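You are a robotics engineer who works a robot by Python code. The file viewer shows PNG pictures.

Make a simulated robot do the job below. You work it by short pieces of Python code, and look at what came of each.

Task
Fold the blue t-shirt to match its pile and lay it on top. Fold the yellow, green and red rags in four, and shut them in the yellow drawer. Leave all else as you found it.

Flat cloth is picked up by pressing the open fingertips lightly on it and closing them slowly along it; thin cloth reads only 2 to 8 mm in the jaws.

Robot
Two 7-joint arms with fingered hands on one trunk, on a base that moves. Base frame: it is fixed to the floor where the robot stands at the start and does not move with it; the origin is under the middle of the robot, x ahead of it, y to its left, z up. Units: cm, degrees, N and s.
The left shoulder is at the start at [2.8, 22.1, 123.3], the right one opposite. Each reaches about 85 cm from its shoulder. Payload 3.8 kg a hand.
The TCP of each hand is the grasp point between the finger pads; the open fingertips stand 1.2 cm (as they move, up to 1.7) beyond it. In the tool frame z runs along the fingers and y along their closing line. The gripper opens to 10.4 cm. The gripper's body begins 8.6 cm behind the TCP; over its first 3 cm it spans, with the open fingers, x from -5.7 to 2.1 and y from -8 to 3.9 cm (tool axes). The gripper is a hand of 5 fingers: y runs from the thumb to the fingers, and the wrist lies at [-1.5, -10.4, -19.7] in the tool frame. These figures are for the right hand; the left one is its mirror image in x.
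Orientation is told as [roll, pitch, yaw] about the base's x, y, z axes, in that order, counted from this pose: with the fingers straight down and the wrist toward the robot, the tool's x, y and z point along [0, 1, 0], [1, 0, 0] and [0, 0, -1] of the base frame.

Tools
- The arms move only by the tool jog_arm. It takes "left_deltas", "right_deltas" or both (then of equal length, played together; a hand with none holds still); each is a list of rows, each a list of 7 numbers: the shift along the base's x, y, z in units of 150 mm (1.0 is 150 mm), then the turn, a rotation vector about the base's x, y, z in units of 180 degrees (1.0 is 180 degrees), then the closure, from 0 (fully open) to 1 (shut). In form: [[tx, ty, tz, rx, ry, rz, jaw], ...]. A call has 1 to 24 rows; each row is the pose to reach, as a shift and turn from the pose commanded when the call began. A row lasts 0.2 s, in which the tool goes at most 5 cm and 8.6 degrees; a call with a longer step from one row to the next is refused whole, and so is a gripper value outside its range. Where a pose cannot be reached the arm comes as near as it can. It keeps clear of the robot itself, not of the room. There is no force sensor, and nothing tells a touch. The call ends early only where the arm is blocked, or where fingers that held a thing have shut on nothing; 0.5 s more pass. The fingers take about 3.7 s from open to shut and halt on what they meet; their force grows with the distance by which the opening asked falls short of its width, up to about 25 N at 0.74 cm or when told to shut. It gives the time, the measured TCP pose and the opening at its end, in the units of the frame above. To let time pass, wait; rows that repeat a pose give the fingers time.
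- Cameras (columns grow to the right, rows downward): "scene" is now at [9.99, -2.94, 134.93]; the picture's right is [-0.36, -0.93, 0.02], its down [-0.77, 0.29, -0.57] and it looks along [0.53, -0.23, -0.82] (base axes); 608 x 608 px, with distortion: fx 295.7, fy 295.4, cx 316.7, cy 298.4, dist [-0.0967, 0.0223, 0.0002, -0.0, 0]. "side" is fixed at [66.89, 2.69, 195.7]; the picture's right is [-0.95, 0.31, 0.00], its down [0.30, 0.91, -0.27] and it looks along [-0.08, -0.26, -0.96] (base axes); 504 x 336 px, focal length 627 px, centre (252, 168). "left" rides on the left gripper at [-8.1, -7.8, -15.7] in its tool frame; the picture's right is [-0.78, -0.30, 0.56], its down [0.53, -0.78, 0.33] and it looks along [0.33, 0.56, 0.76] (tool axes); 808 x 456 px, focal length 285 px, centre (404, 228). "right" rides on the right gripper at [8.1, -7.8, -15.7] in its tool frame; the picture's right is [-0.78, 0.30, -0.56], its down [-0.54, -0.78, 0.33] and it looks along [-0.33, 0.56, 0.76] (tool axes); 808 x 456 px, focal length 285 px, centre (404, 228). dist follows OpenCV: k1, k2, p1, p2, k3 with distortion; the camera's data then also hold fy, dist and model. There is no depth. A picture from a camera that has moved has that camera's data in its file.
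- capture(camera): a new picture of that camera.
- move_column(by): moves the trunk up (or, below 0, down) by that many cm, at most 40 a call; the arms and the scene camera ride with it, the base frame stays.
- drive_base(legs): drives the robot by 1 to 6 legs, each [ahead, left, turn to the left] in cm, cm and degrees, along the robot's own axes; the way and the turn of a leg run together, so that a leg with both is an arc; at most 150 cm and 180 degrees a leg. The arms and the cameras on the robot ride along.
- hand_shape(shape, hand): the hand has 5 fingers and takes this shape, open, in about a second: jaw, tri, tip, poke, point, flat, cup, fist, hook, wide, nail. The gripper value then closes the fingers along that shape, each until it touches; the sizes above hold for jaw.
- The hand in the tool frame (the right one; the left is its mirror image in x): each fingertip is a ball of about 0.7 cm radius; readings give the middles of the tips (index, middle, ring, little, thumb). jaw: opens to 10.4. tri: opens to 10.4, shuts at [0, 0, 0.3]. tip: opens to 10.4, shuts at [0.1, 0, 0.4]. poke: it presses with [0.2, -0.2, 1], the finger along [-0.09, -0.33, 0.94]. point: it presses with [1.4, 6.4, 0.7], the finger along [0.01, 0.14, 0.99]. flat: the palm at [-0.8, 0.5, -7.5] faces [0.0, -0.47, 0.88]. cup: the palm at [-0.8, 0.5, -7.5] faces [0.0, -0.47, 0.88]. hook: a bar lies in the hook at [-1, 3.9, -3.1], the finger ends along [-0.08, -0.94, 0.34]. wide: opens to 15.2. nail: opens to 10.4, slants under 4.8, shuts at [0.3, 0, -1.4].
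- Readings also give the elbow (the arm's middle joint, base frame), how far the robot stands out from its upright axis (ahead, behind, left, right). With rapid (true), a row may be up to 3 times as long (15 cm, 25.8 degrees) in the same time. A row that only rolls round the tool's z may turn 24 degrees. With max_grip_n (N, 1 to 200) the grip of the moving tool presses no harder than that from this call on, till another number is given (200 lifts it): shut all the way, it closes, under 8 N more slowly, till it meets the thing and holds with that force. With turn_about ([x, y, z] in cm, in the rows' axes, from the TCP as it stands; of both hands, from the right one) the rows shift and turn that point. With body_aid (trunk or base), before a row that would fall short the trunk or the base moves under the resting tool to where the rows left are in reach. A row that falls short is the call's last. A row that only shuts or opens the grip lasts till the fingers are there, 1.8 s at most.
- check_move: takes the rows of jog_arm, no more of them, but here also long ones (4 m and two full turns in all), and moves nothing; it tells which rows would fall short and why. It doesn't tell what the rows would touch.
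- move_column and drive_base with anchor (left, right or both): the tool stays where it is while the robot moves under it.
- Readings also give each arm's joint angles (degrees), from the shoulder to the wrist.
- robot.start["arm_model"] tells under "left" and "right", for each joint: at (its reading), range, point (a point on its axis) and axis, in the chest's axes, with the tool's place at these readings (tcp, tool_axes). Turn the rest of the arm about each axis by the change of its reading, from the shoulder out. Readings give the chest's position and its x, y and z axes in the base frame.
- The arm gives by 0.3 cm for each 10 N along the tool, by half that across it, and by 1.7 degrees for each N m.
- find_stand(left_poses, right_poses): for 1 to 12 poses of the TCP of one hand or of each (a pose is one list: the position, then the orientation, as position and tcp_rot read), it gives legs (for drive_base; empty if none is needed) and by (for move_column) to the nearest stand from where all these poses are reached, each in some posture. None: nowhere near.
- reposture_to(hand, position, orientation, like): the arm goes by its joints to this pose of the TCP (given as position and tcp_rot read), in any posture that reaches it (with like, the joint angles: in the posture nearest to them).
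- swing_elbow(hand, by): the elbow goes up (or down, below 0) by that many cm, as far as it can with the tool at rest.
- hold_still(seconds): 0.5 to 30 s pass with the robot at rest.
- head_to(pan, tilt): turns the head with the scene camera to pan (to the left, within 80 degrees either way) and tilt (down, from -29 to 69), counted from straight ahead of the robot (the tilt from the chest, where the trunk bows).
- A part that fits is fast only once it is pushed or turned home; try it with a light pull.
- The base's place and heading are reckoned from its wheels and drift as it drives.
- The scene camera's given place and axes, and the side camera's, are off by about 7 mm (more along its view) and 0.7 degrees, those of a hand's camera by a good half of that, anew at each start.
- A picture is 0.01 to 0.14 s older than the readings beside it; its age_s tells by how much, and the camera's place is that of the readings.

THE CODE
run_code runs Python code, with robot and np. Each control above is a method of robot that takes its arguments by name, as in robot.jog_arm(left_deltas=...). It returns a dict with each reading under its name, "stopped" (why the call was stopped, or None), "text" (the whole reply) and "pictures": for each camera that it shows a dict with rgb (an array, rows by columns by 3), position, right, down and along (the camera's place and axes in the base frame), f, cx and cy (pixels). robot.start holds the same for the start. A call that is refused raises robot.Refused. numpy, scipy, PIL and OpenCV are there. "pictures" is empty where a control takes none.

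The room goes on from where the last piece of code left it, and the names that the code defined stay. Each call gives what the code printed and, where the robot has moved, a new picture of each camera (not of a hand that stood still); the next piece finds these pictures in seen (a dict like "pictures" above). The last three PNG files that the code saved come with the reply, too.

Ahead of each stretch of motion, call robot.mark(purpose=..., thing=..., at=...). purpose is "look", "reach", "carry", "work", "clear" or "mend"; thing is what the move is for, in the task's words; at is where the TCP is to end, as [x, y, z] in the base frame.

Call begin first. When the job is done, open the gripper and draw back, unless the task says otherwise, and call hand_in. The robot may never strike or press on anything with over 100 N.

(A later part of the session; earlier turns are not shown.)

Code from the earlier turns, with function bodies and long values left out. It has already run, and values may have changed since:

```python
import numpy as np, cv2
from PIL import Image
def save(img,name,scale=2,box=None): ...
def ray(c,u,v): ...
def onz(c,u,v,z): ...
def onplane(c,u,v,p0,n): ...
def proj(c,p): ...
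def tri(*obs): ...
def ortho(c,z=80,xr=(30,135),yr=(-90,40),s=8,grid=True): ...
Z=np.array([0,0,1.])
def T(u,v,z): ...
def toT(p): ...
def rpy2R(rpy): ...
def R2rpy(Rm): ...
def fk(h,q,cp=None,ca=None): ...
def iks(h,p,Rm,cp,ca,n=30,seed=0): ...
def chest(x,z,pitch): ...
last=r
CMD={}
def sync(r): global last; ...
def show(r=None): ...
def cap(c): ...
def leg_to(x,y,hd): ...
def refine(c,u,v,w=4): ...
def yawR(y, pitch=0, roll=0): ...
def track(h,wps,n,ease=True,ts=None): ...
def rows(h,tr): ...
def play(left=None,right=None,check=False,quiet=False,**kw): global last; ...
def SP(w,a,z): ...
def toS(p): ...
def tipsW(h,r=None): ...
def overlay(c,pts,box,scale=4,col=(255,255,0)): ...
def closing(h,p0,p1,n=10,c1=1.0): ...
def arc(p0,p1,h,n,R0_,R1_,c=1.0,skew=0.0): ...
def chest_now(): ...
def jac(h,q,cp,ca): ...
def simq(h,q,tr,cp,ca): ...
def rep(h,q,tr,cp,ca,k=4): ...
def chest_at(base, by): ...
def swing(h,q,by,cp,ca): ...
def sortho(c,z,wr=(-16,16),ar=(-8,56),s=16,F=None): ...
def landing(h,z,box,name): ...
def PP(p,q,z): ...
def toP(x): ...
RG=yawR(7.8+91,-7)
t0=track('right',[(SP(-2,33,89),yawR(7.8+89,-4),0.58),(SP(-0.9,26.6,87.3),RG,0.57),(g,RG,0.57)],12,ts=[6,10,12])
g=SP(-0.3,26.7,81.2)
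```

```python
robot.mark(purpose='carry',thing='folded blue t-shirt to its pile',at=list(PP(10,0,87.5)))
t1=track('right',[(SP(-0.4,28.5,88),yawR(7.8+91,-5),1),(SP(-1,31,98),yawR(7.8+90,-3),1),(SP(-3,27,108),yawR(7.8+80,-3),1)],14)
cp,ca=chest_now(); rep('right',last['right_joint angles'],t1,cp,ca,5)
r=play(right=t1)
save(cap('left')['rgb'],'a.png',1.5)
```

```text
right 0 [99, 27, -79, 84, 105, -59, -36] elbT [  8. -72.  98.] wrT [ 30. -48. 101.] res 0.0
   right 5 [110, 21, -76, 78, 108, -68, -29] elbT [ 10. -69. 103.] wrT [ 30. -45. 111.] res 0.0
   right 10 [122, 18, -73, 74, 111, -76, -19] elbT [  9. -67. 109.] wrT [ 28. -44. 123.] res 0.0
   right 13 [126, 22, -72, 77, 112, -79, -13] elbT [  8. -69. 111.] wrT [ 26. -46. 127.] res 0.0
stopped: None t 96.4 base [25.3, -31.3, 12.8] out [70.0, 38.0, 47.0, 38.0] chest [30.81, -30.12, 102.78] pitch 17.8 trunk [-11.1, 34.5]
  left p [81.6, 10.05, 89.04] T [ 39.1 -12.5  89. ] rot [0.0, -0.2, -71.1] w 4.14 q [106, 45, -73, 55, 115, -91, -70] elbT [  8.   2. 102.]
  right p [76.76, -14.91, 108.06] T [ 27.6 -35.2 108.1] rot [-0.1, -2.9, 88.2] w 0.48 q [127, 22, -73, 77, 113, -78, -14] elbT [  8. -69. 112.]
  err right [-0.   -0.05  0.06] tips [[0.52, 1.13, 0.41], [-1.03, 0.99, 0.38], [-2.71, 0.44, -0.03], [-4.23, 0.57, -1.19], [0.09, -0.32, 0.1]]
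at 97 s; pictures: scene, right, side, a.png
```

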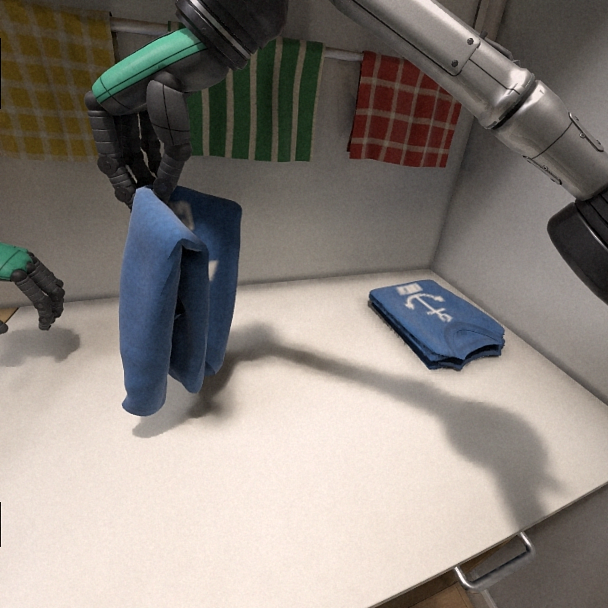

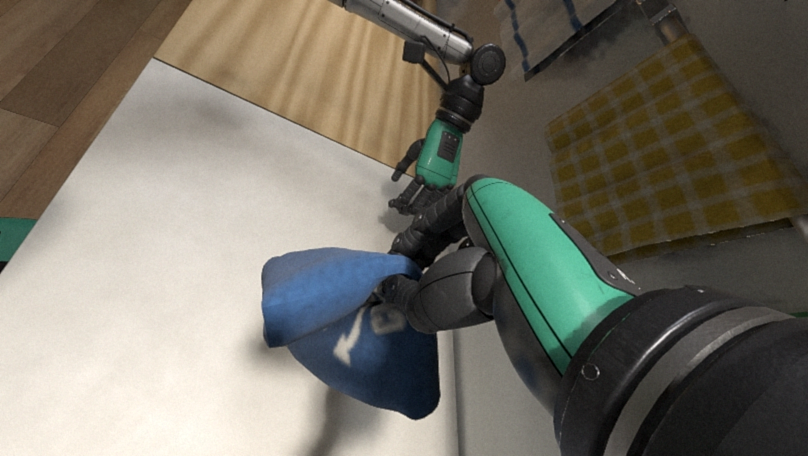

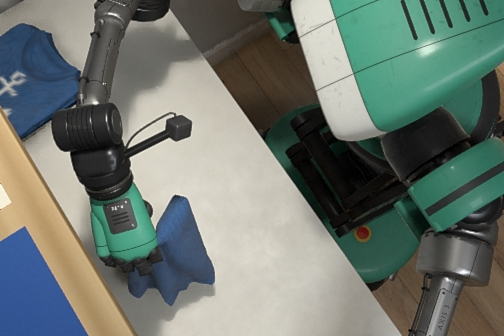

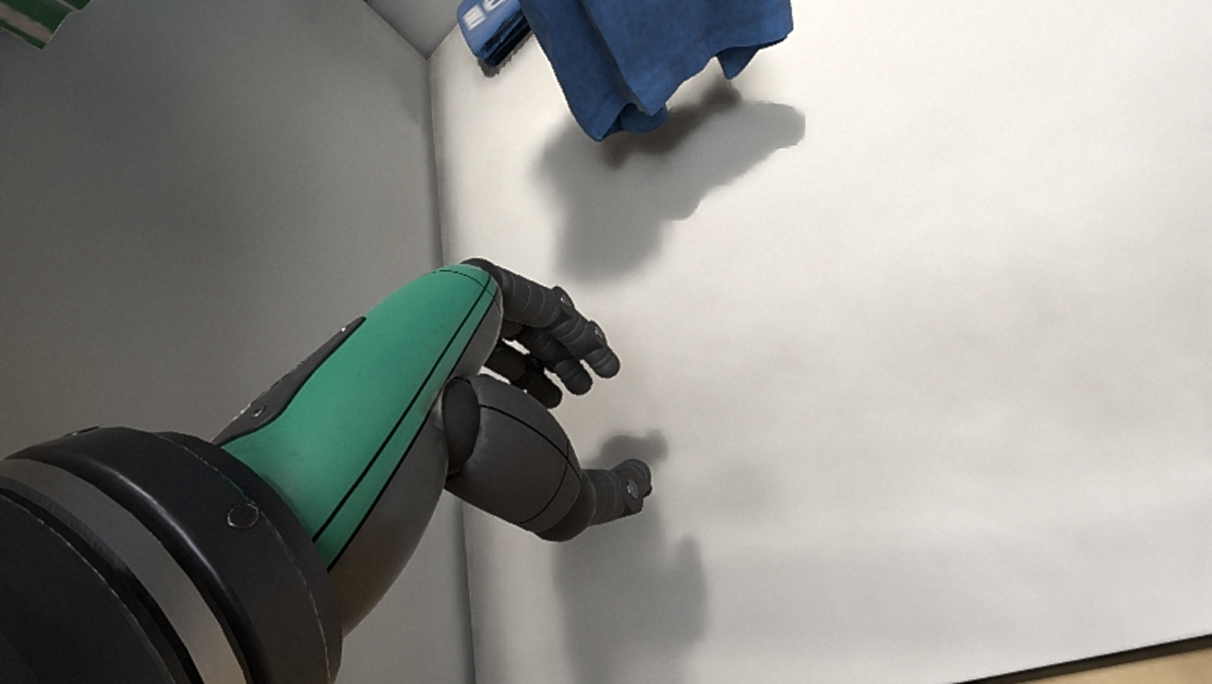

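```python
RP=yawR(22,-5)
t1=track('right',[(SP(-6,10,110),yawR(62,-5),1),(PP(-14,8,110.5),yawR(32,-5),1),(PP(-12.5,0.4,110),RP,1)],20)
rep('right',last['right_joint angles'],t1,cp,ca,5); play(right=t1,check=True)
r=play(right=t1)
save(cap('side')['rgb'],'a.png',4,(0,0,200,200))
```

```text
right 0 [127, 25, -73, 80, 112, -78, -11] elbT [  7. -71. 112.] wrT [ 25. -48. 127.] res 0.0
   right 5 [130, 46, -72, 99, 110, -79, 4] elbT [  1. -80. 111.] wrT [ 18. -57. 129.] res 0.0
   right 10 [133, 68, -71, 108, 108, -86, 11] elbT [ -8. -86. 108.] wrT [ 11. -69. 129.] res 0.0
   right 15 [135, 79, -71, 101, 100, -92, 8] elbT [-13. -88. 106.] wrT [  9. -80. 129.] res 0.0
   right 19 [134, 79, -72, 93, 94, -91, 6] elbT [-13. -88. 106.] wrT [ 11. -85. 129.] res 0.0
every row is in reach
right fingertips at the last pose, as now bent (base frame): [[85.5, -60.7, 109.6], [86.0, -62.3, 109.7], [86.1, -64.0, 110.0], [86.7, -65.3, 111.2], [84.2, -61.7, 109.8]]
stopped: None t 103.5 base [25.3, -31.3, 12.8] out [70.0, 38.0, 47.0, 56.0] chest [30.77, -30.15, 102.83] pitch 17.7 trunk [-11.1, 34.5]
  left p [81.58, 10.04, 89.04] T [ 39.1 -12.5  89. ] rot [0.1, -0.2, -71.1] w 4.14 q [106, 45, -73, 55, 115, -91, -70] elbT [  8.   2. 102.]
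  right p [84.69, -61.69, 109.99] T [ 22.5 -82.3 110. ] rot [0.0, -4.9, 22.1] w 0.46 q [131, 79, -68, 93, 93, -92, 6] elbT [-13. -88. 106.]
  err right [ 0.   -0.08 -0.01] tips [[0.55, 1.1, 0.55], [-1.03, 0.99, 0.38], [-2.71, 0.44, -0.03], [-4.23, 0.57, -1.19], [-0.01, -0.42, 0.14]]
at 104 s; pictures: scene, right, side, a.png
```

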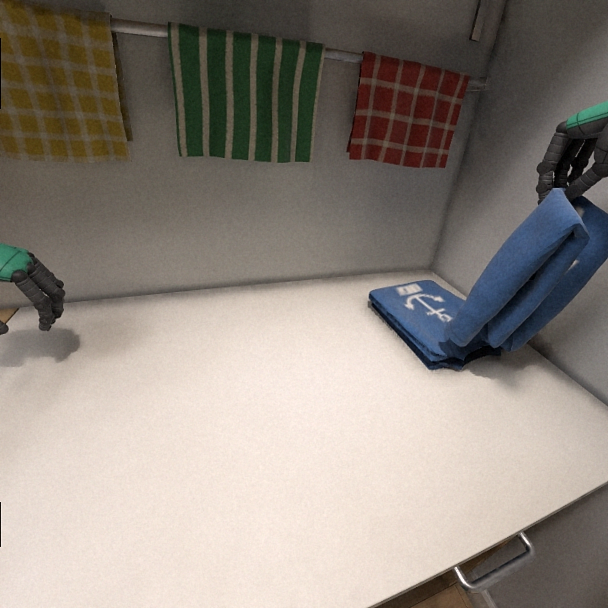

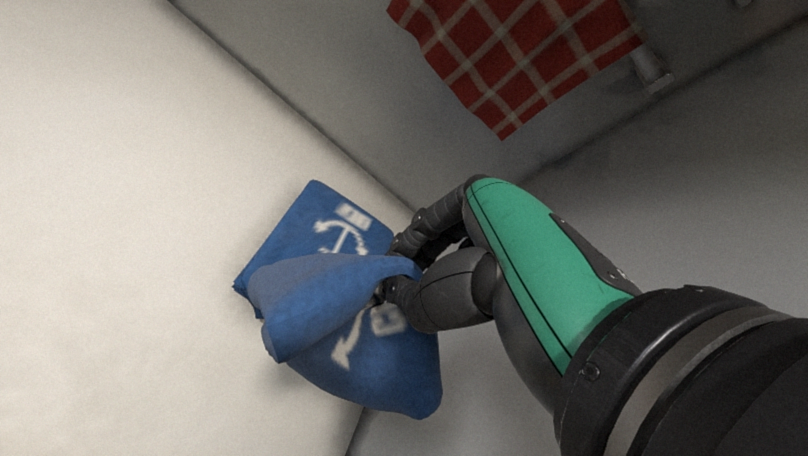

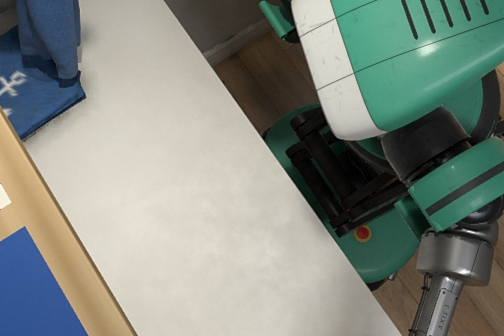

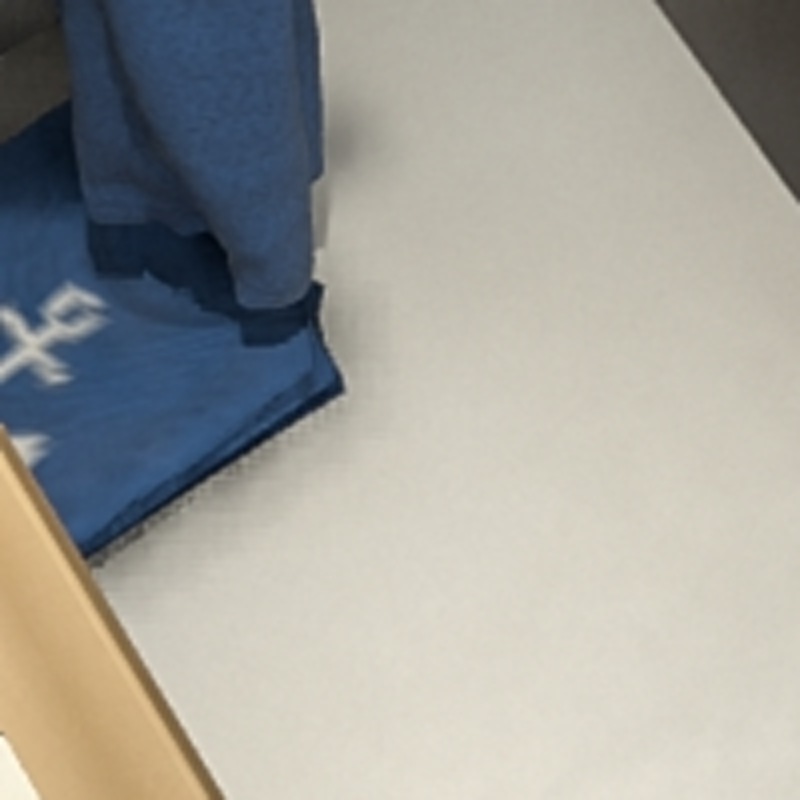

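```python
a,b=seen['scene'],seen['side']
save(a['rgb'],'a.png',7,(410,260,560,400))
for u,v in ((60,76),(77,74),(22,55),(52,57)):
    print([toP(onz(b,u,v,z)).round(1) for z in (85,86,87)],[proj(a,onz(b,u,v,z)).round() for z in (85,86,87)])
```

```text
[array([-8.9,  5.4, 85. ]), array([-8.9,  6. , 86. ]), array([-8.8,  6.5, 87. ])] [array([449., 341.]), array([448., 337.]), array([447., 333.])]
[array([-11.6,   7.1,  85. ]), array([-11.6,   7.7,  86. ]), array([-11.5,   8.2,  87. ])] [array([453., 354.]), array([452., 350.]), array([452., 346.])]
[array([-5.7, -2.9, 85. ]), array([-5.7, -2.2, 86. ]), array([-5.7, -1.6, 87. ])] [array([468., 322.]), array([468., 319.]), array([467., 315.])]
[array([-9.9,  1.2, 85. ]), array([-9.9,  1.8, 86. ]), array([-9.9,  2.3, 87. ])] [array([470., 340.]), array([470., 336.]), array([469., 332.])]
at 104 s; pictures: a.png
```

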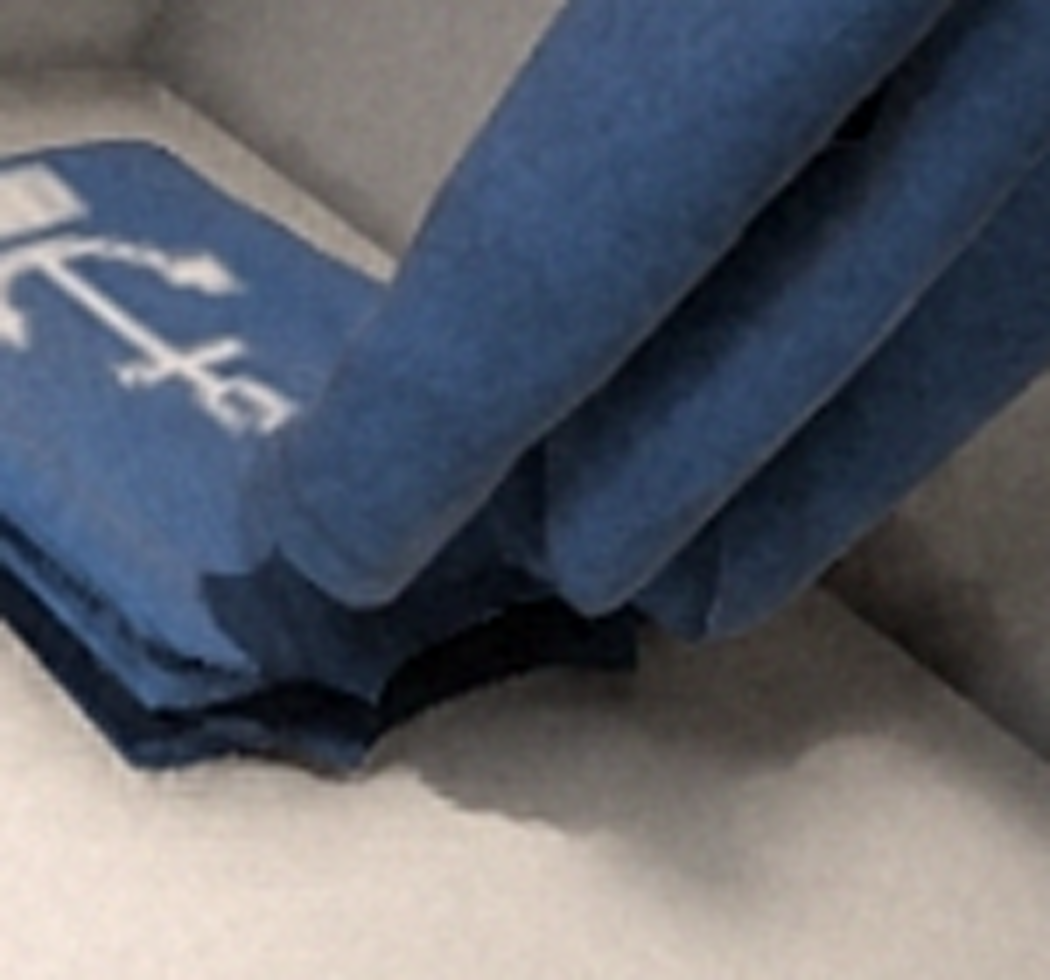

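```python
pts=[(-16,109.6),(-15.2,107.9),(-8,107.2),(0,104),(6.5,98.5),(10.2,92),(11.0,87.6)]
pit=[-5,-5,-4,-2,0,3,5]
t1=track('right',[(PP(p,0.4,z),yawR(22,pt),1) for (p,z),pt in zip(pts,pit)],24)
rep('right',last['right_joint angles'],t1,cp,ca,6); play(right=t1,check=True)
r=play(right=t1)
Image.fromarray(np.hstack([sortho(cap(c),86.0,wr=(-20,20),ar=(-16,16),s=13,F=PP) for c in ('scene','right','side')])).save('a.png')
save(cap('scene')['rgb'],'b.png',6,(350,230,540,390))
```

```text
right 0 [131, 82, -68, 95, 94, -93, 6] elbT [-14. -88. 105.] wrT [  9. -85. 129.] res 0.0
   right 6 [128, 79, -71, 93, 92, -88, 6] elbT [-12. -88. 105.] wrT [ 13. -85. 126.] res 0.0
   right 12 [123, 60, -75, 69, 87, -80, 1] elbT [ -3. -84. 107.] wrT [ 26. -84. 122.] res 0.0
   right 18 [116, 44, -78, 46, 87, -72, -8] elbT [  3. -79. 105.] wrT [ 35. -83. 114.] res 0.0
   right 23 [110, 38, -79, 37, 88, -68, -12] elbT [  5. -77. 103.] wrT [ 37. -83. 108.] res 0.0
every row is in reach
right fingertips at the last pose, as now bent (base frame): [[107.3, -52.3, 87.0], [107.9, -53.9, 87.1], [108.0, -55.5, 87.5], [108.8, -56.8, 88.7], [106.2, -53.4, 87.5]]
stopped: None t 111.1 base [25.3, -31.3, 12.8] out [80.0, 38.0, 47.0, 46.0] chest [30.81, -30.14, 102.75] pitch 17.8 trunk [-11.1, 34.5]
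  left p [81.59, 10.03, 89.03] T [ 39.1 -12.5  89. ] rot [0.0, -0.1, -71.1] w 4.14 q [106, 45, -73, 55, 115, -91, -70] elbT [  8.   2. 102.]
  right p [106.61, -53.2, 87.61] T [ 45.9 -80.1  87.6] rot [0.0, 5.0, 22.2] w 0.46 q [112, 39, -83, 38, 90, -67, -12] elbT [  5. -77. 104.]
  err right [-0.02 -0.02  0.01] tips [[0.55, 1.1, 0.55], [-1.03, 0.99, 0.38], [-2.71, 0.44, -0.03], [-4.23, 0.57, -1.19], [-0.01, -0.42, 0.14]]
at 112 s; pictures: scene, right, side, a.png, b.png
```

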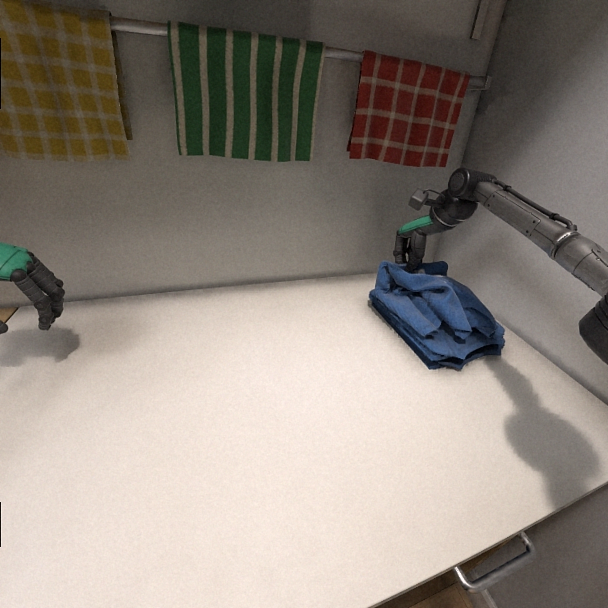

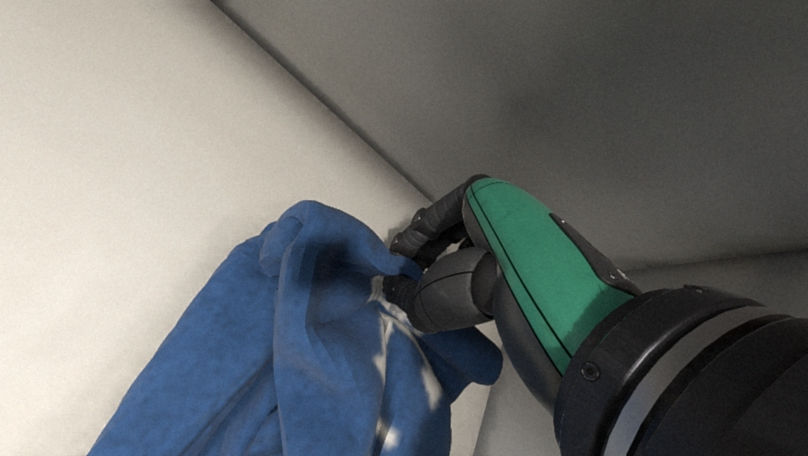

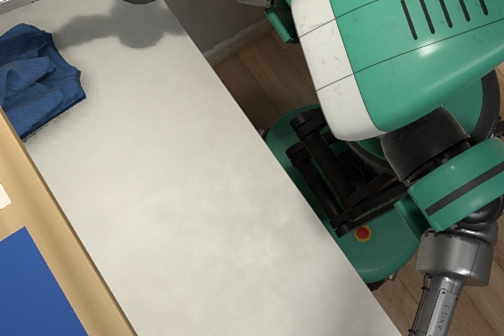

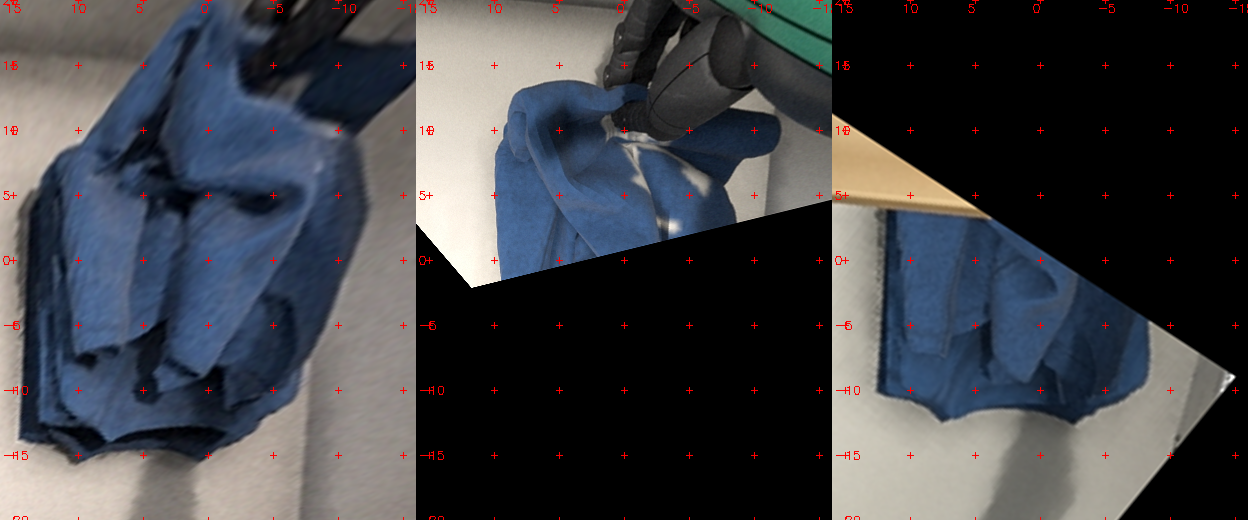

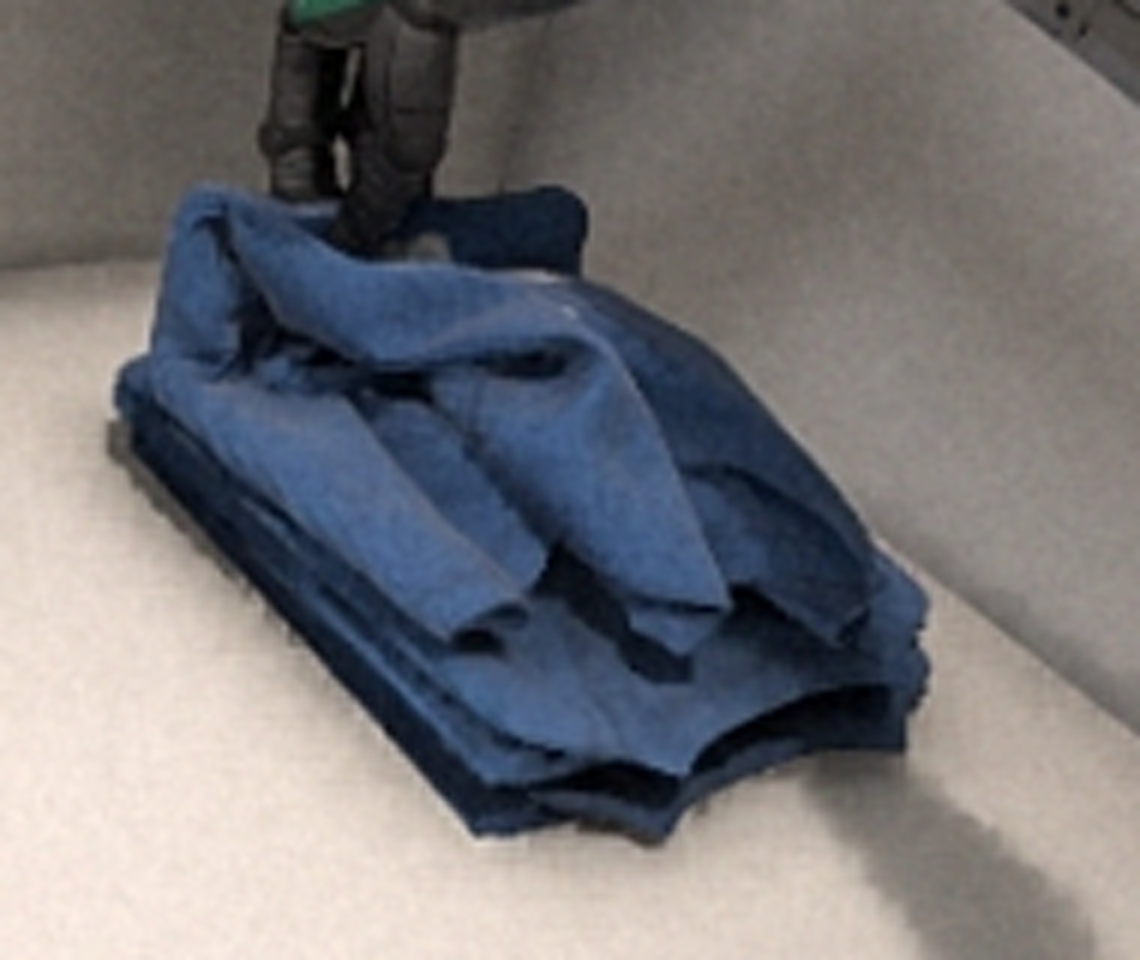

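```python
cp,ca=chest_now()
def mk(pts): return [(PP(p,q,z),yawR(y,pt),1) for p,q,z,y,pt in pts]
up=mk([(8,0.4,96,22,2),(0,0.4,106,22,0),(-12,0.4,111,22,-3),(-30,0.4,108,22,-3),(-41,0.4,105,22,0),(-41.5,0.4,92,22,3),(-38,0.4,85,22,8),(-30,0.4,84,22,10),(-20,0.4,88,22,10),(-8,0.4,91,22,10),(7,0.4,88,22,8)])
t1=track('right',up,48,ease=False)
o=simq('right',last['right_joint angles'],t1,cp,ca)
for i in range(0,48,3): print(i,toT(t1[i][0]).round(0),o[i][0].round().astype(int).tolist(),'elb',toT(o[i][1]).round(0),'wr',toT(o[i][2]).round(0),round(o[i][3],1))
play(right=t1,check=True)
```

```text
0 [ 45. -80.  90.] [114, 41, -83, 42, 90, -69, -10] elb [  4. -78. 105.] wr [ 36. -83. 111.] 0.0
3 [ 42. -80.  98.] [121, 49, -82, 54, 89, -75, -5] elb [  1. -81. 107.] wr [ 32. -83. 118.] 0.0
6 [ 37. -81. 104.] [128, 56, -80, 64, 89, -82, -1] elb [ -2. -83. 108.] wr [ 27. -84. 124.] 0.0
9 [ 30. -82. 109.] [133, 66, -77, 76, 90, -89, 3] elb [ -7. -86. 108.] wr [ 19. -84. 128.] 0.0
12 [ 22. -82. 111.] [137, 77, -74, 90, 94, -95, 6] elb [-12. -88. 107.] wr [ 11. -85. 130.] 0.0
15 [ 14. -83. 110.] [139, 90, -71, 103, 99, -99, 7] elb [-18. -89. 104.] wr [  3. -86. 129.] 0.0
18 [  6. -84. 108.] [143, 103, -68, 113, 104, -104, 5] elb [-24. -88. 100.] wr [ -5. -86. 127.] 0.0
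21 [ -3. -85. 106.] [142, 116, -60, 118, 111, -113, 0] elb [-29. -86.  97.] wr [-14. -87. 126.] 0.0
24 [ -6. -85. 102.] [141, 128, -62, 124, 112, -110, -6] elb [-34. -83.  94.] wr [-16. -87. 122.] 0.0
27 [ -6. -85.  93.] [143, 143, -77, 134, 104, -102, -15] elb [-37. -78.  90.] wr [-16. -87. 113.] 0.0
30 [ -3. -85.  85.] [153, 145, -97, 136, 87, -102, -16] elb [-35. -78.  85.] wr [-10. -87. 106.] 0.0
33 [  5. -84.  84.] [155, 129, -111, 130, 81, -94, -5] elb [-30. -83.  89.] wr [ -2. -86. 105.] 0.0
36 [ 13. -83.  87.] [159, 111, -119, 120, 84, -88, 3] elb [-24. -88.  94.] wr [  6. -85. 108.] 0.0
39 [ 21. -82.  90.] [159, 91, -125, 107, 91, -79, 7] elb [-17. -89. 102.] wr [ 14. -85. 111.] 0.0
42 [ 29. -82.  91.] [153, 72, -127, 90, 100, -69, 5] elb [-11. -87. 108.] wr [ 22. -84. 112.] 0.0
45 [ 37. -81.  90.] [141, 57, -125, 71, 109, -62, -1] elb [ -3. -84. 110.] wr [ 29. -83. 111.] 0.0
every row is in reach
right fingertips at the last pose, as now bent (base frame): [[103.6, -53.7, 87.3], [104.1, -55.3, 87.4], [104.3, -57.0, 87.9], [105.1, -58.3, 89.1], [102.5, -54.8, 87.9]]
at 114 s; pictures: scene, side
```

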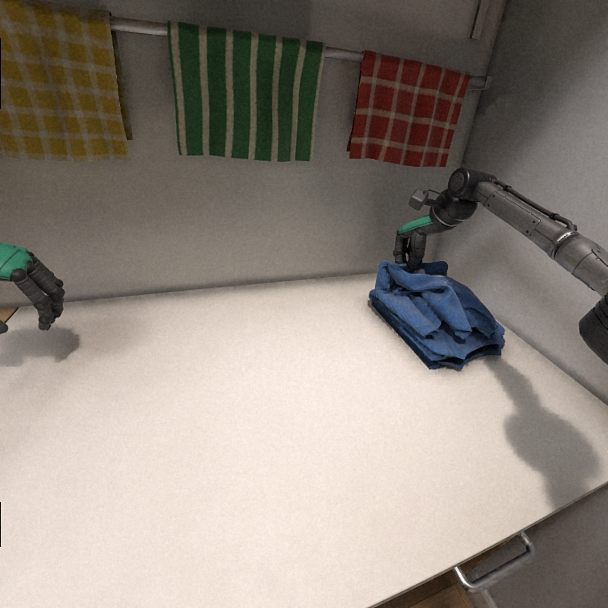

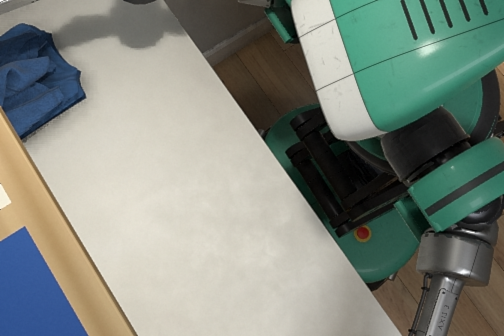

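```python
robot.mark(purpose='mend',thing='folded blue t-shirt: lift it off to lay it flat',at=list(PP(-20,0.4,110)))
t1=track('right',mk([(8,0.4,96,22,2),(0,0.4,106,22,0),(-10,0.4,111,22,-3),(-22,0.4,110,22,-3)]),16)
r=play(right=t1)
save(cap('side')['rgb'],'a.png',4,(0,0,200,200))
```

```text
stopped: None t 118.2 base [25.3, -31.3, 12.8] out [70.0, 38.0, 47.0, 57.0] chest [30.78, -30.15, 102.79] pitch 17.7 trunk [-11.1, 34.5]
  left p [81.58, 10.03, 89.04] T [ 39.1 -12.5  89. ] rot [0.0, -0.2, -71.1] w 4.14 q [106, 45, -73, 55, 115, -91, -70] elbT [  8.   2. 102.]
  right p [75.73, -65.13, 109.96] T [ 13.  -83.2 110. ] rot [0.0, -2.7, 21.9] w 0.46 q [136, 91, -66, 104, 99, -100, 6] elbT [-19. -89. 104.]
  err right [-0.09 -0.12 -0.04] tips [[0.55, 1.1, 0.55], [-1.03, 0.99, 0.38], [-2.71, 0.44, -0.03], [-4.23, 0.57, -1.19], [-0.01, -0.42, 0.14]]
at 118 s; pictures: scene, right, side, a.png
```

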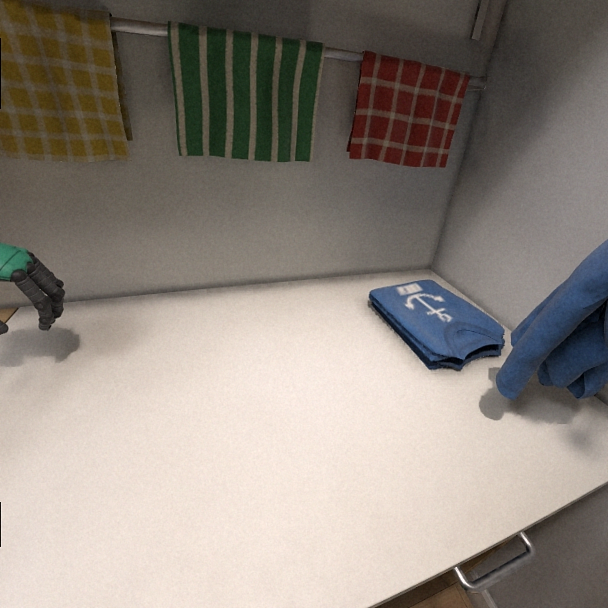

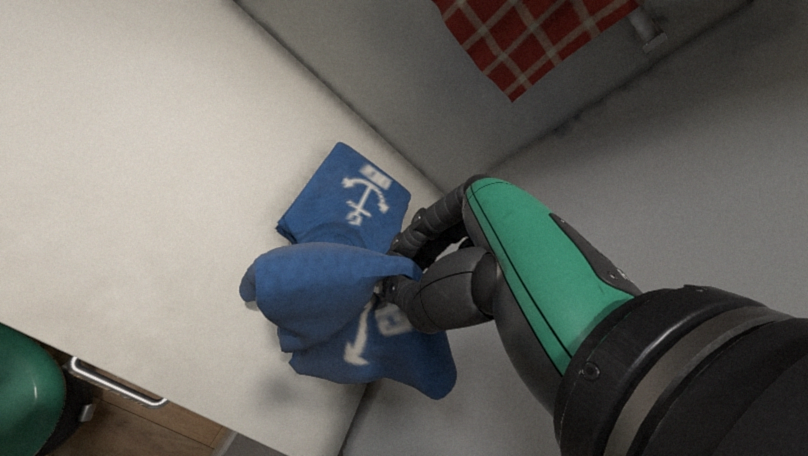

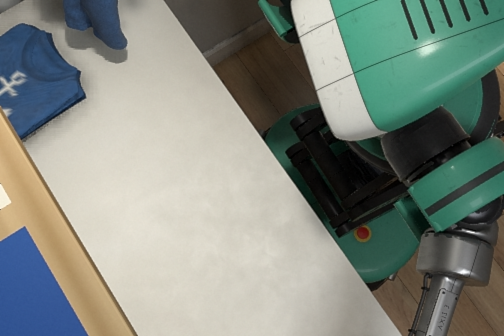

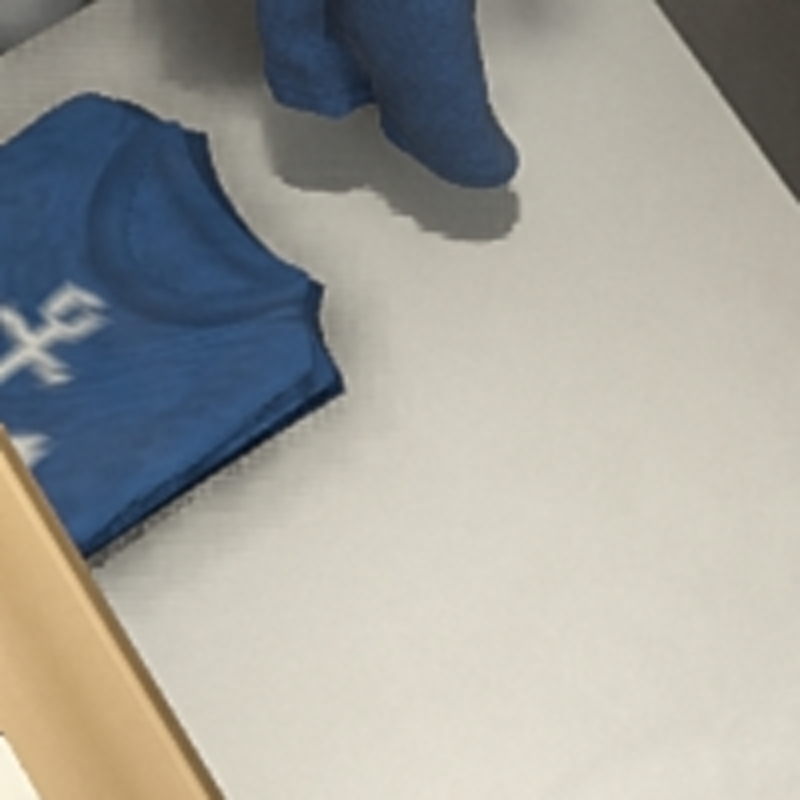

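```python
robot.mark(purpose='look',thing='folded blue t-shirt',at=list(CMD['right'][0]))
r=robot.head_to(pan=-45,tilt=18); last=r
c=cap('scene'); u,v=proj(c,CMD['right'][0]-Z*12); print(u,v)
save(c['rgb'],'a.png',4,(int(u-110),int(v-130),int(u+110),int(v+130)))
save(cap('right')['rgb'],'b.png',4,(220,200,480,420))
```

```text
365.92609705622834 278.55678751084224
at 120 s; pictures: scene, side, a.png, b.png
```

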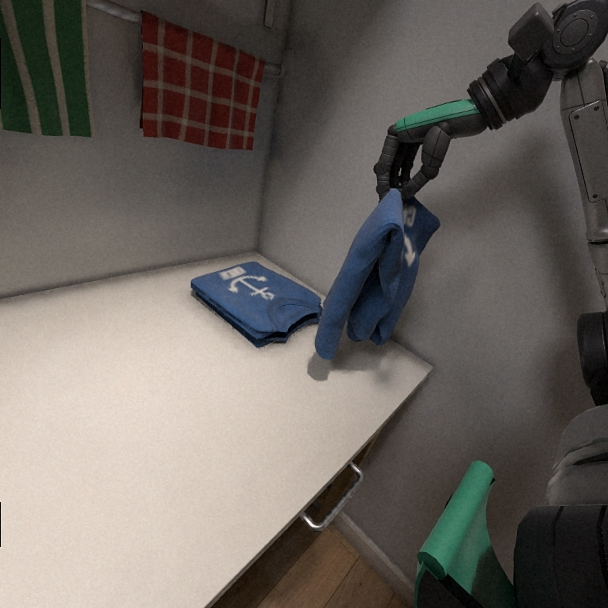

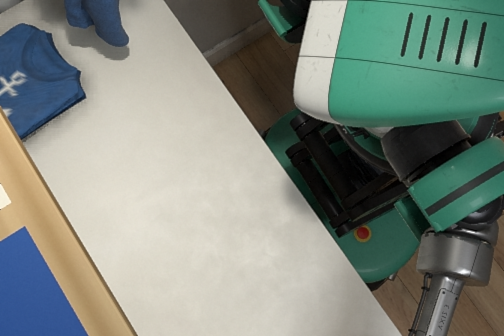

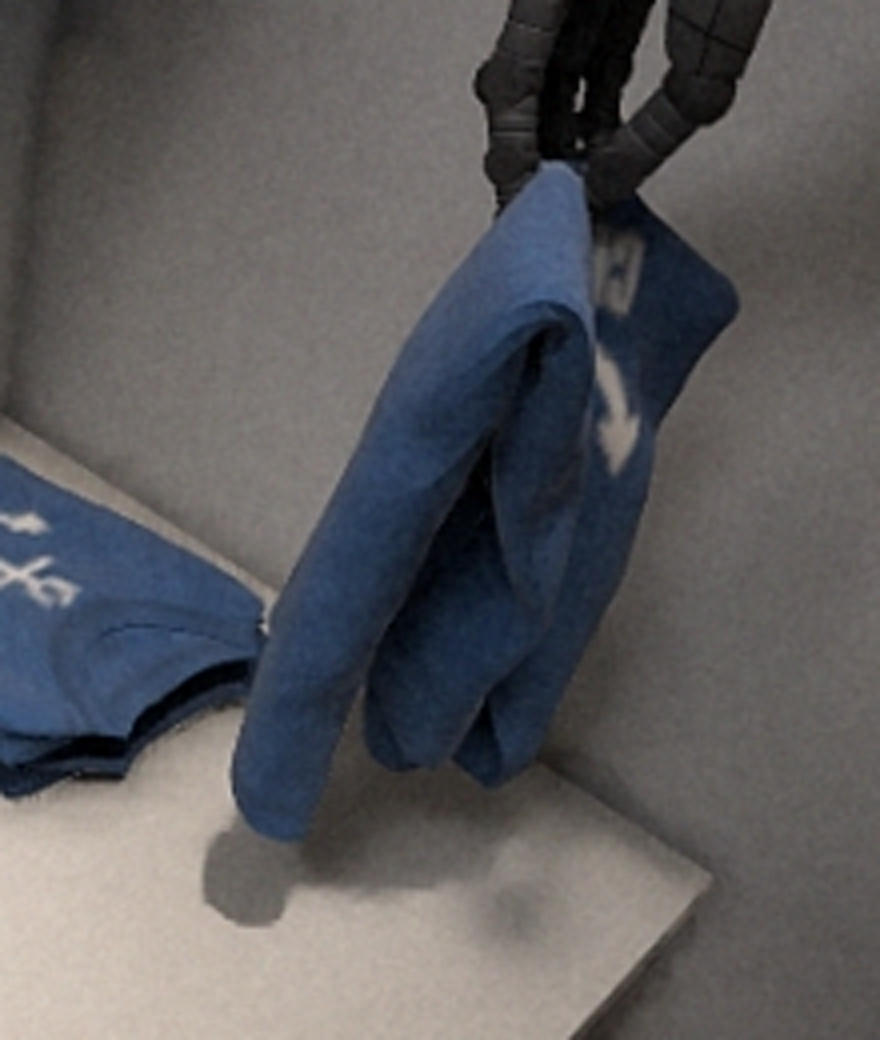

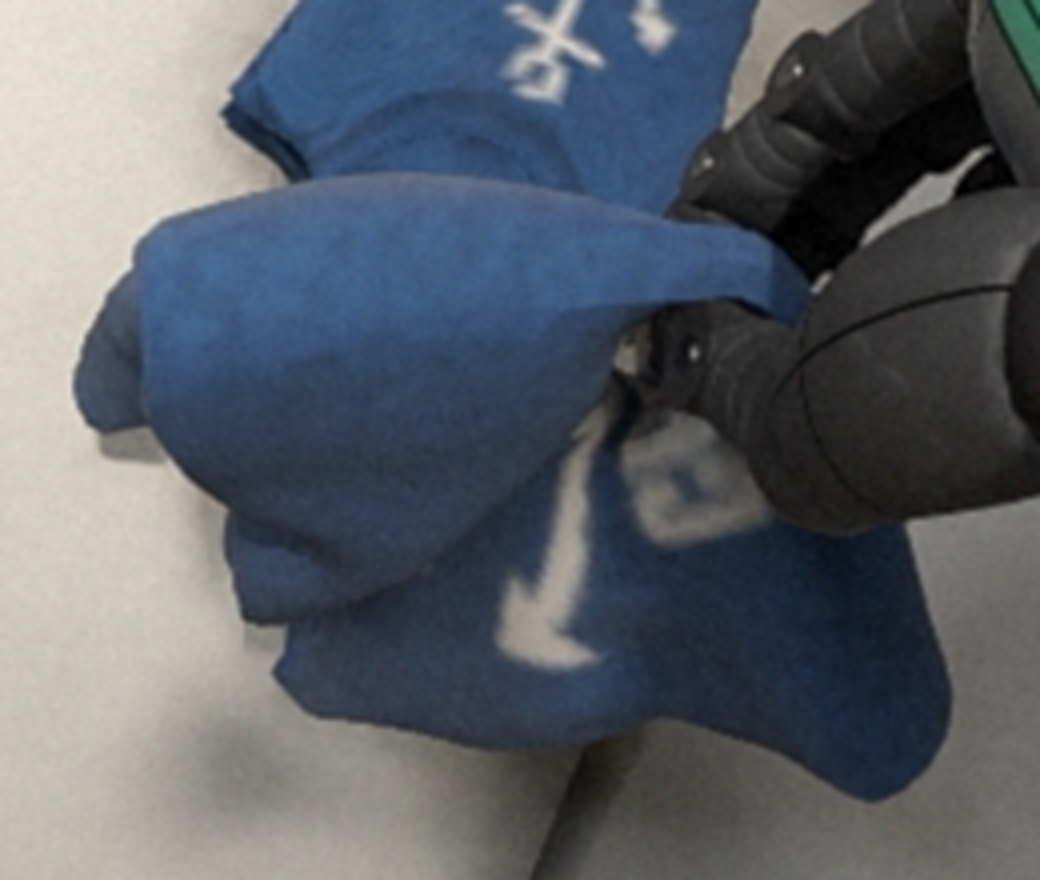

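```python
robot.mark(purpose='carry',thing='folded blue t-shirt onto its pile',at=list(PP(7.3,0.2,87.6)))
t1=track('right',mk([(-18,0.2,107.3,22,-3),(-11,0.2,105.3,22,-2),(-4,0.2,101.5,22,0),(2.5,0.2,96,22,4),(6.3,0.2,91,22,9),(7.3,0.2,87.6,22,12)]),20)
rep('right',last['right_joint angles'],t1,cp,ca,6); play(right=t1,check=True)
r=play(right=t1)
def pileview(z=86):
    Image.fromarray(np.hstack([sortho(cap(c),z,wr=(-20,20),ar=(-16,16),s=13,F=PP) for c in ('scene','right','side')])).save('a.png')
    c=cap('scene'); u,v=proj(c,PP(0,0,86)); save(c['rgb'],'b.png',6,(int(u-95),int(v-80),int(u+95),int(v+70)))
pileview()
```

```text
right 0 [135, 91, -67, 104, 99, -98, 6] elbT [-19. -89. 103.] wrT [  3. -86. 128.] res 0.0
   right 6 [129, 81, -74, 95, 93, -87, 6] elbT [-13. -88. 105.] wrT [ 13. -85. 125.] res 0.0
   right 12 [121, 62, -80, 73, 89, -78, 1] elbT [ -4. -85. 106.] wrT [ 27. -84. 118.] res 0.0
   right 18 [114, 44, -84, 46, 89, -75, -8] elbT [  4. -79. 104.] wrT [ 36. -83. 110.] res 0.0
   right 19 [113, 43, -84, 44, 89, -75, -9] elbT [  4. -78. 104.] wrT [ 36. -83. 109.] res 0.0
every row is in reach
right fingertips at the last pose, as now bent (base frame): [[103.9, -53.8, 86.9], [104.4, -55.4, 87.0], [104.7, -57.1, 87.5], [105.5, -58.3, 88.6], [102.8, -54.9, 87.6]]
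stopped: None t 124.9 base [25.3, -31.3, 12.8] out [77.0, 38.0, 47.0, 46.0] chest [30.78, -30.14, 102.76] pitch 17.8 trunk [-11.1, 34.5]
  left p [81.57, 10.04, 89.05] T [ 39.1 -12.5  89. ] rot [0.1, -0.2, -71.1] w 4.14 q [106, 45, -73, 55, 115, -91, -70] elbT [  8.   2. 102.]
  right p [103.19, -54.81, 87.56] T [ 42.2 -80.8  87.6] rot [-0.2, 12.1, 22.1] w 0.46 q [114, 43, -86, 44, 91, -74, -9] elbT [  4. -79. 104.]
  err right [-0.05 -0.11 -0.04] tips [[0.55, 1.1, 0.55], [-1.03, 0.99, 0.38], [-2.71, 0.44, -0.03], [-4.23, 0.57, -1.19], [-0.01, -0.42, 0.14]]
at 126 s; pictures: scene, right, side, a.png, b.png
```

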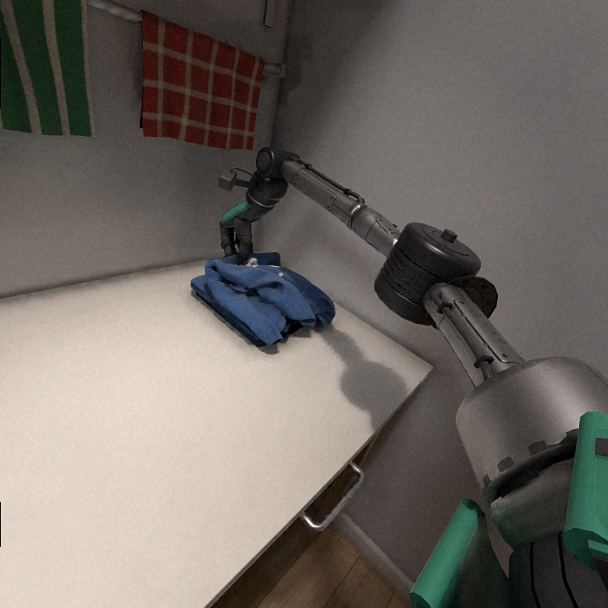

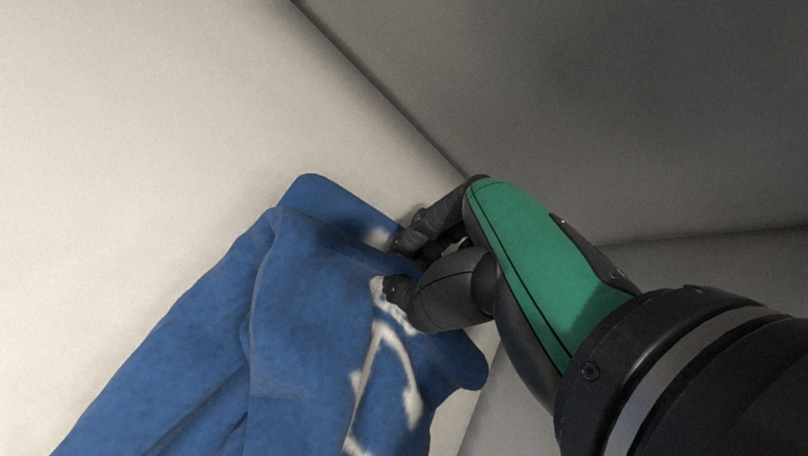

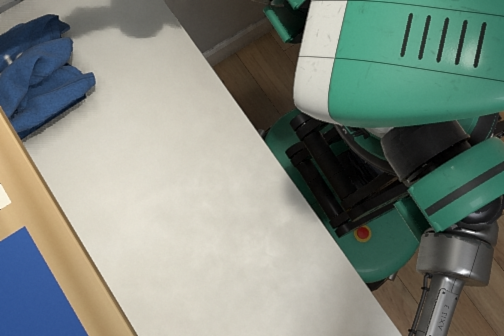

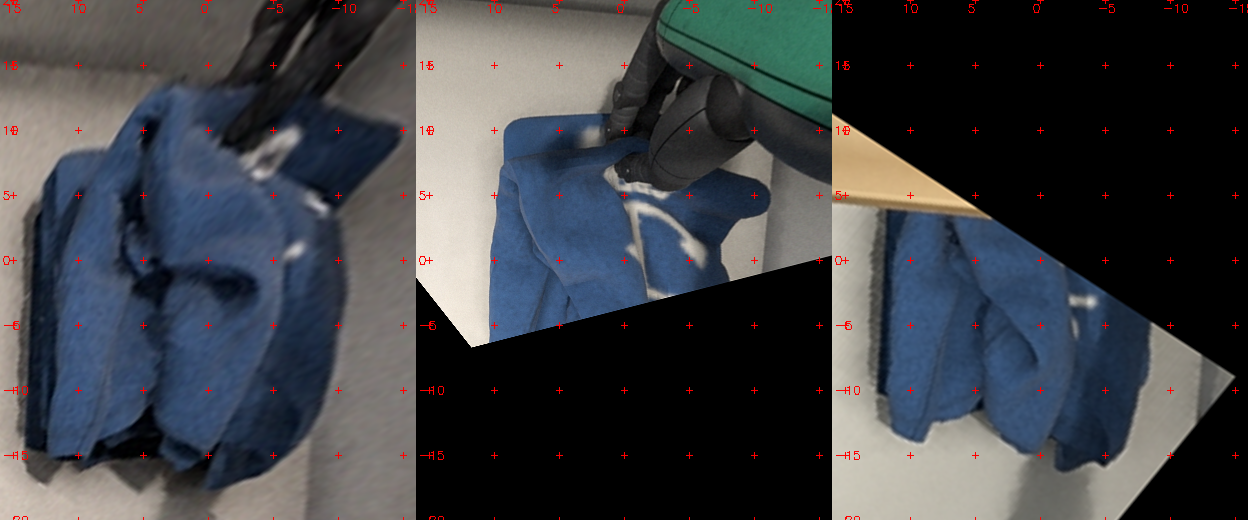

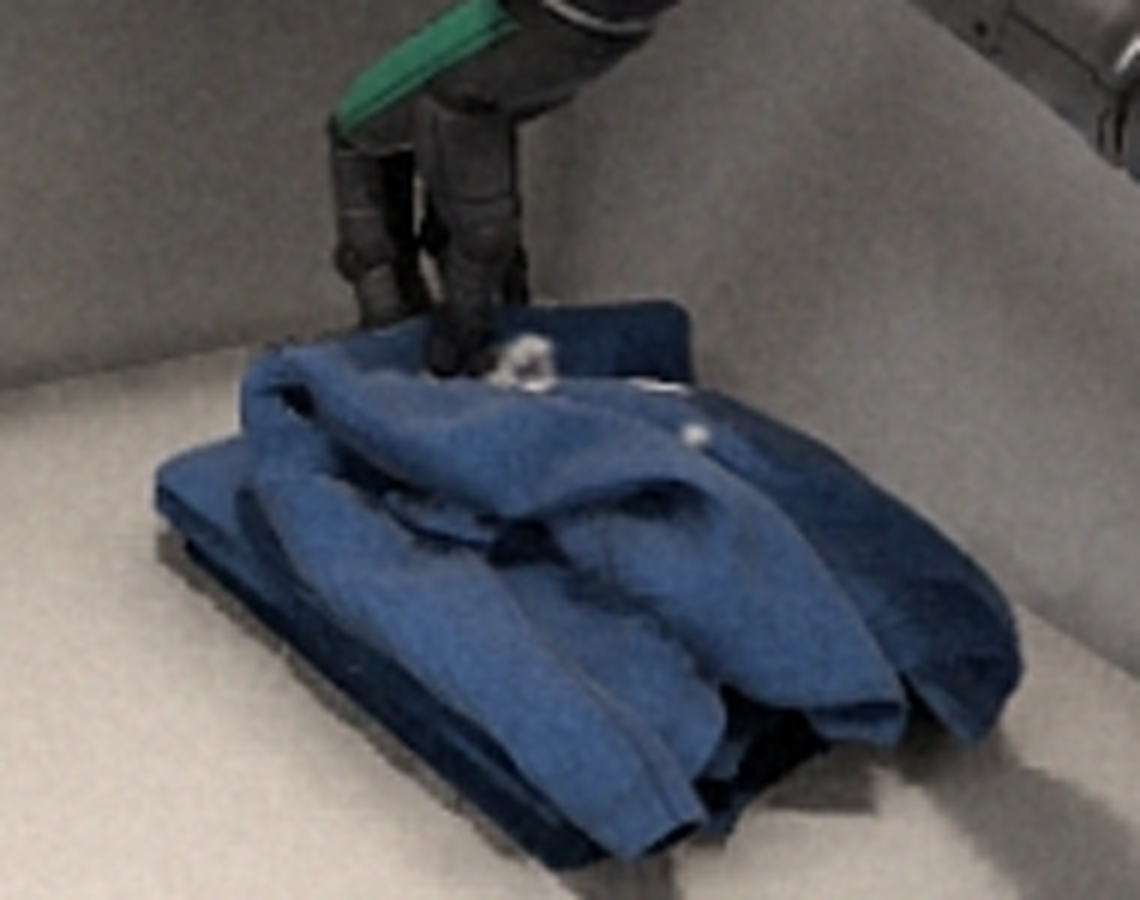

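```python
robot.mark(purpose='clear',thing='folded blue t-shirt: let its fold go',at=list(PP(12,0.2,93)))
t1=track('right',[(PP(9.3,0.2,87.4),yawR(22,7),1),(PP(9.4,0.2,87.4),yawR(22,5),0.86),(PP(10.3,0.2,87.3),yawR(22,2),0.73),(PP(14.5,0.2,87.3),yawR(22,-8),0.66),(PP(14,0.2,92),yawR(22,-10),0.6),(PP(6,0,96),yawR(22,-6),0.45)],22,ts=[3,6,9,14,18,22],ease=False)
rep('right',last['right_joint angles'],t1,cp,ca,4); play(right=t1,check=True)
r=play(right=t1); pileview()
```

```text
right 0 [113, 42, -86, 42, 91, -72, -10] elbT [  4. -78. 104.] wrT [ 37. -83. 109.] res 0.0
   right 4 [112, 44, -85, 46, 91, -67, -8] elbT [  4. -79. 104.] wrT [ 36. -83. 108.] res 0.0
   right 8 [111, 45, -84, 48, 91, -63, -8] elbT [  3. -80. 103.] wrT [ 36. -83. 107.] res 0.0
   right 12 [109, 42, -82, 42, 92, -54, -11] elbT [  4. -78. 102.] wrT [ 37. -83. 106.] res 0.0
   right 16 [111, 44, -81, 47, 91, -53, -9] elbT [  4. -79. 103.] wrT [ 36. -83. 108.] res 0.0
   right 20 [116, 55, -82, 62, 89, -61, -2] elbT [ -0. -83. 105.] wrT [ 31. -84. 113.] res 0.0
   right 21 [118, 60, -82, 69, 89, -64, 0] elbT [ -3. -84. 105.] wrT [ 29. -84. 115.] res 0.0
every row is in reach
right fingertips at the last pose, as now bent (base frame): [[102.9, -54.4, 95.6], [103.4, -56.0, 95.7], [103.5, -57.7, 96.0], [104.1, -59.1, 97.2], [101.7, -55.5, 95.8]]
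stopped: None t 131.0 base [25.3, -31.3, 12.8] out [77.0, 38.0, 47.0, 52.0] chest [30.87, -30.12, 102.66] pitch 17.9 trunk [-11.1, 34.5]
  left p [81.59, 10.05, 89.01] T [ 39.1 -12.5  89. ] rot [0.0, -0.2, -71.1] w 4.14 q [107, 45, -73, 55, 115, -91, -70] elbT [  8.   2. 102.]
  right p [102.13, -55.39, 95.94] T [ 41.  -81.   95.9] rot [0.0, -6.0, 22.0] w 5.52 q [119, 60, -84, 69, 90, -64, 0] elbT [ -3. -84. 105.]
  err right [ 0.03 -0.04 -0.06] tips [[0.53, 3.5, 0.39], [-1.23, 3.48, 0.3], [-2.77, 3.67, 0.2], [-4.28, 3.82, -1.2], [0.02, -3.65, 0.33]]
at 131 s; pictures: scene, right, side, a.png, b.png
```

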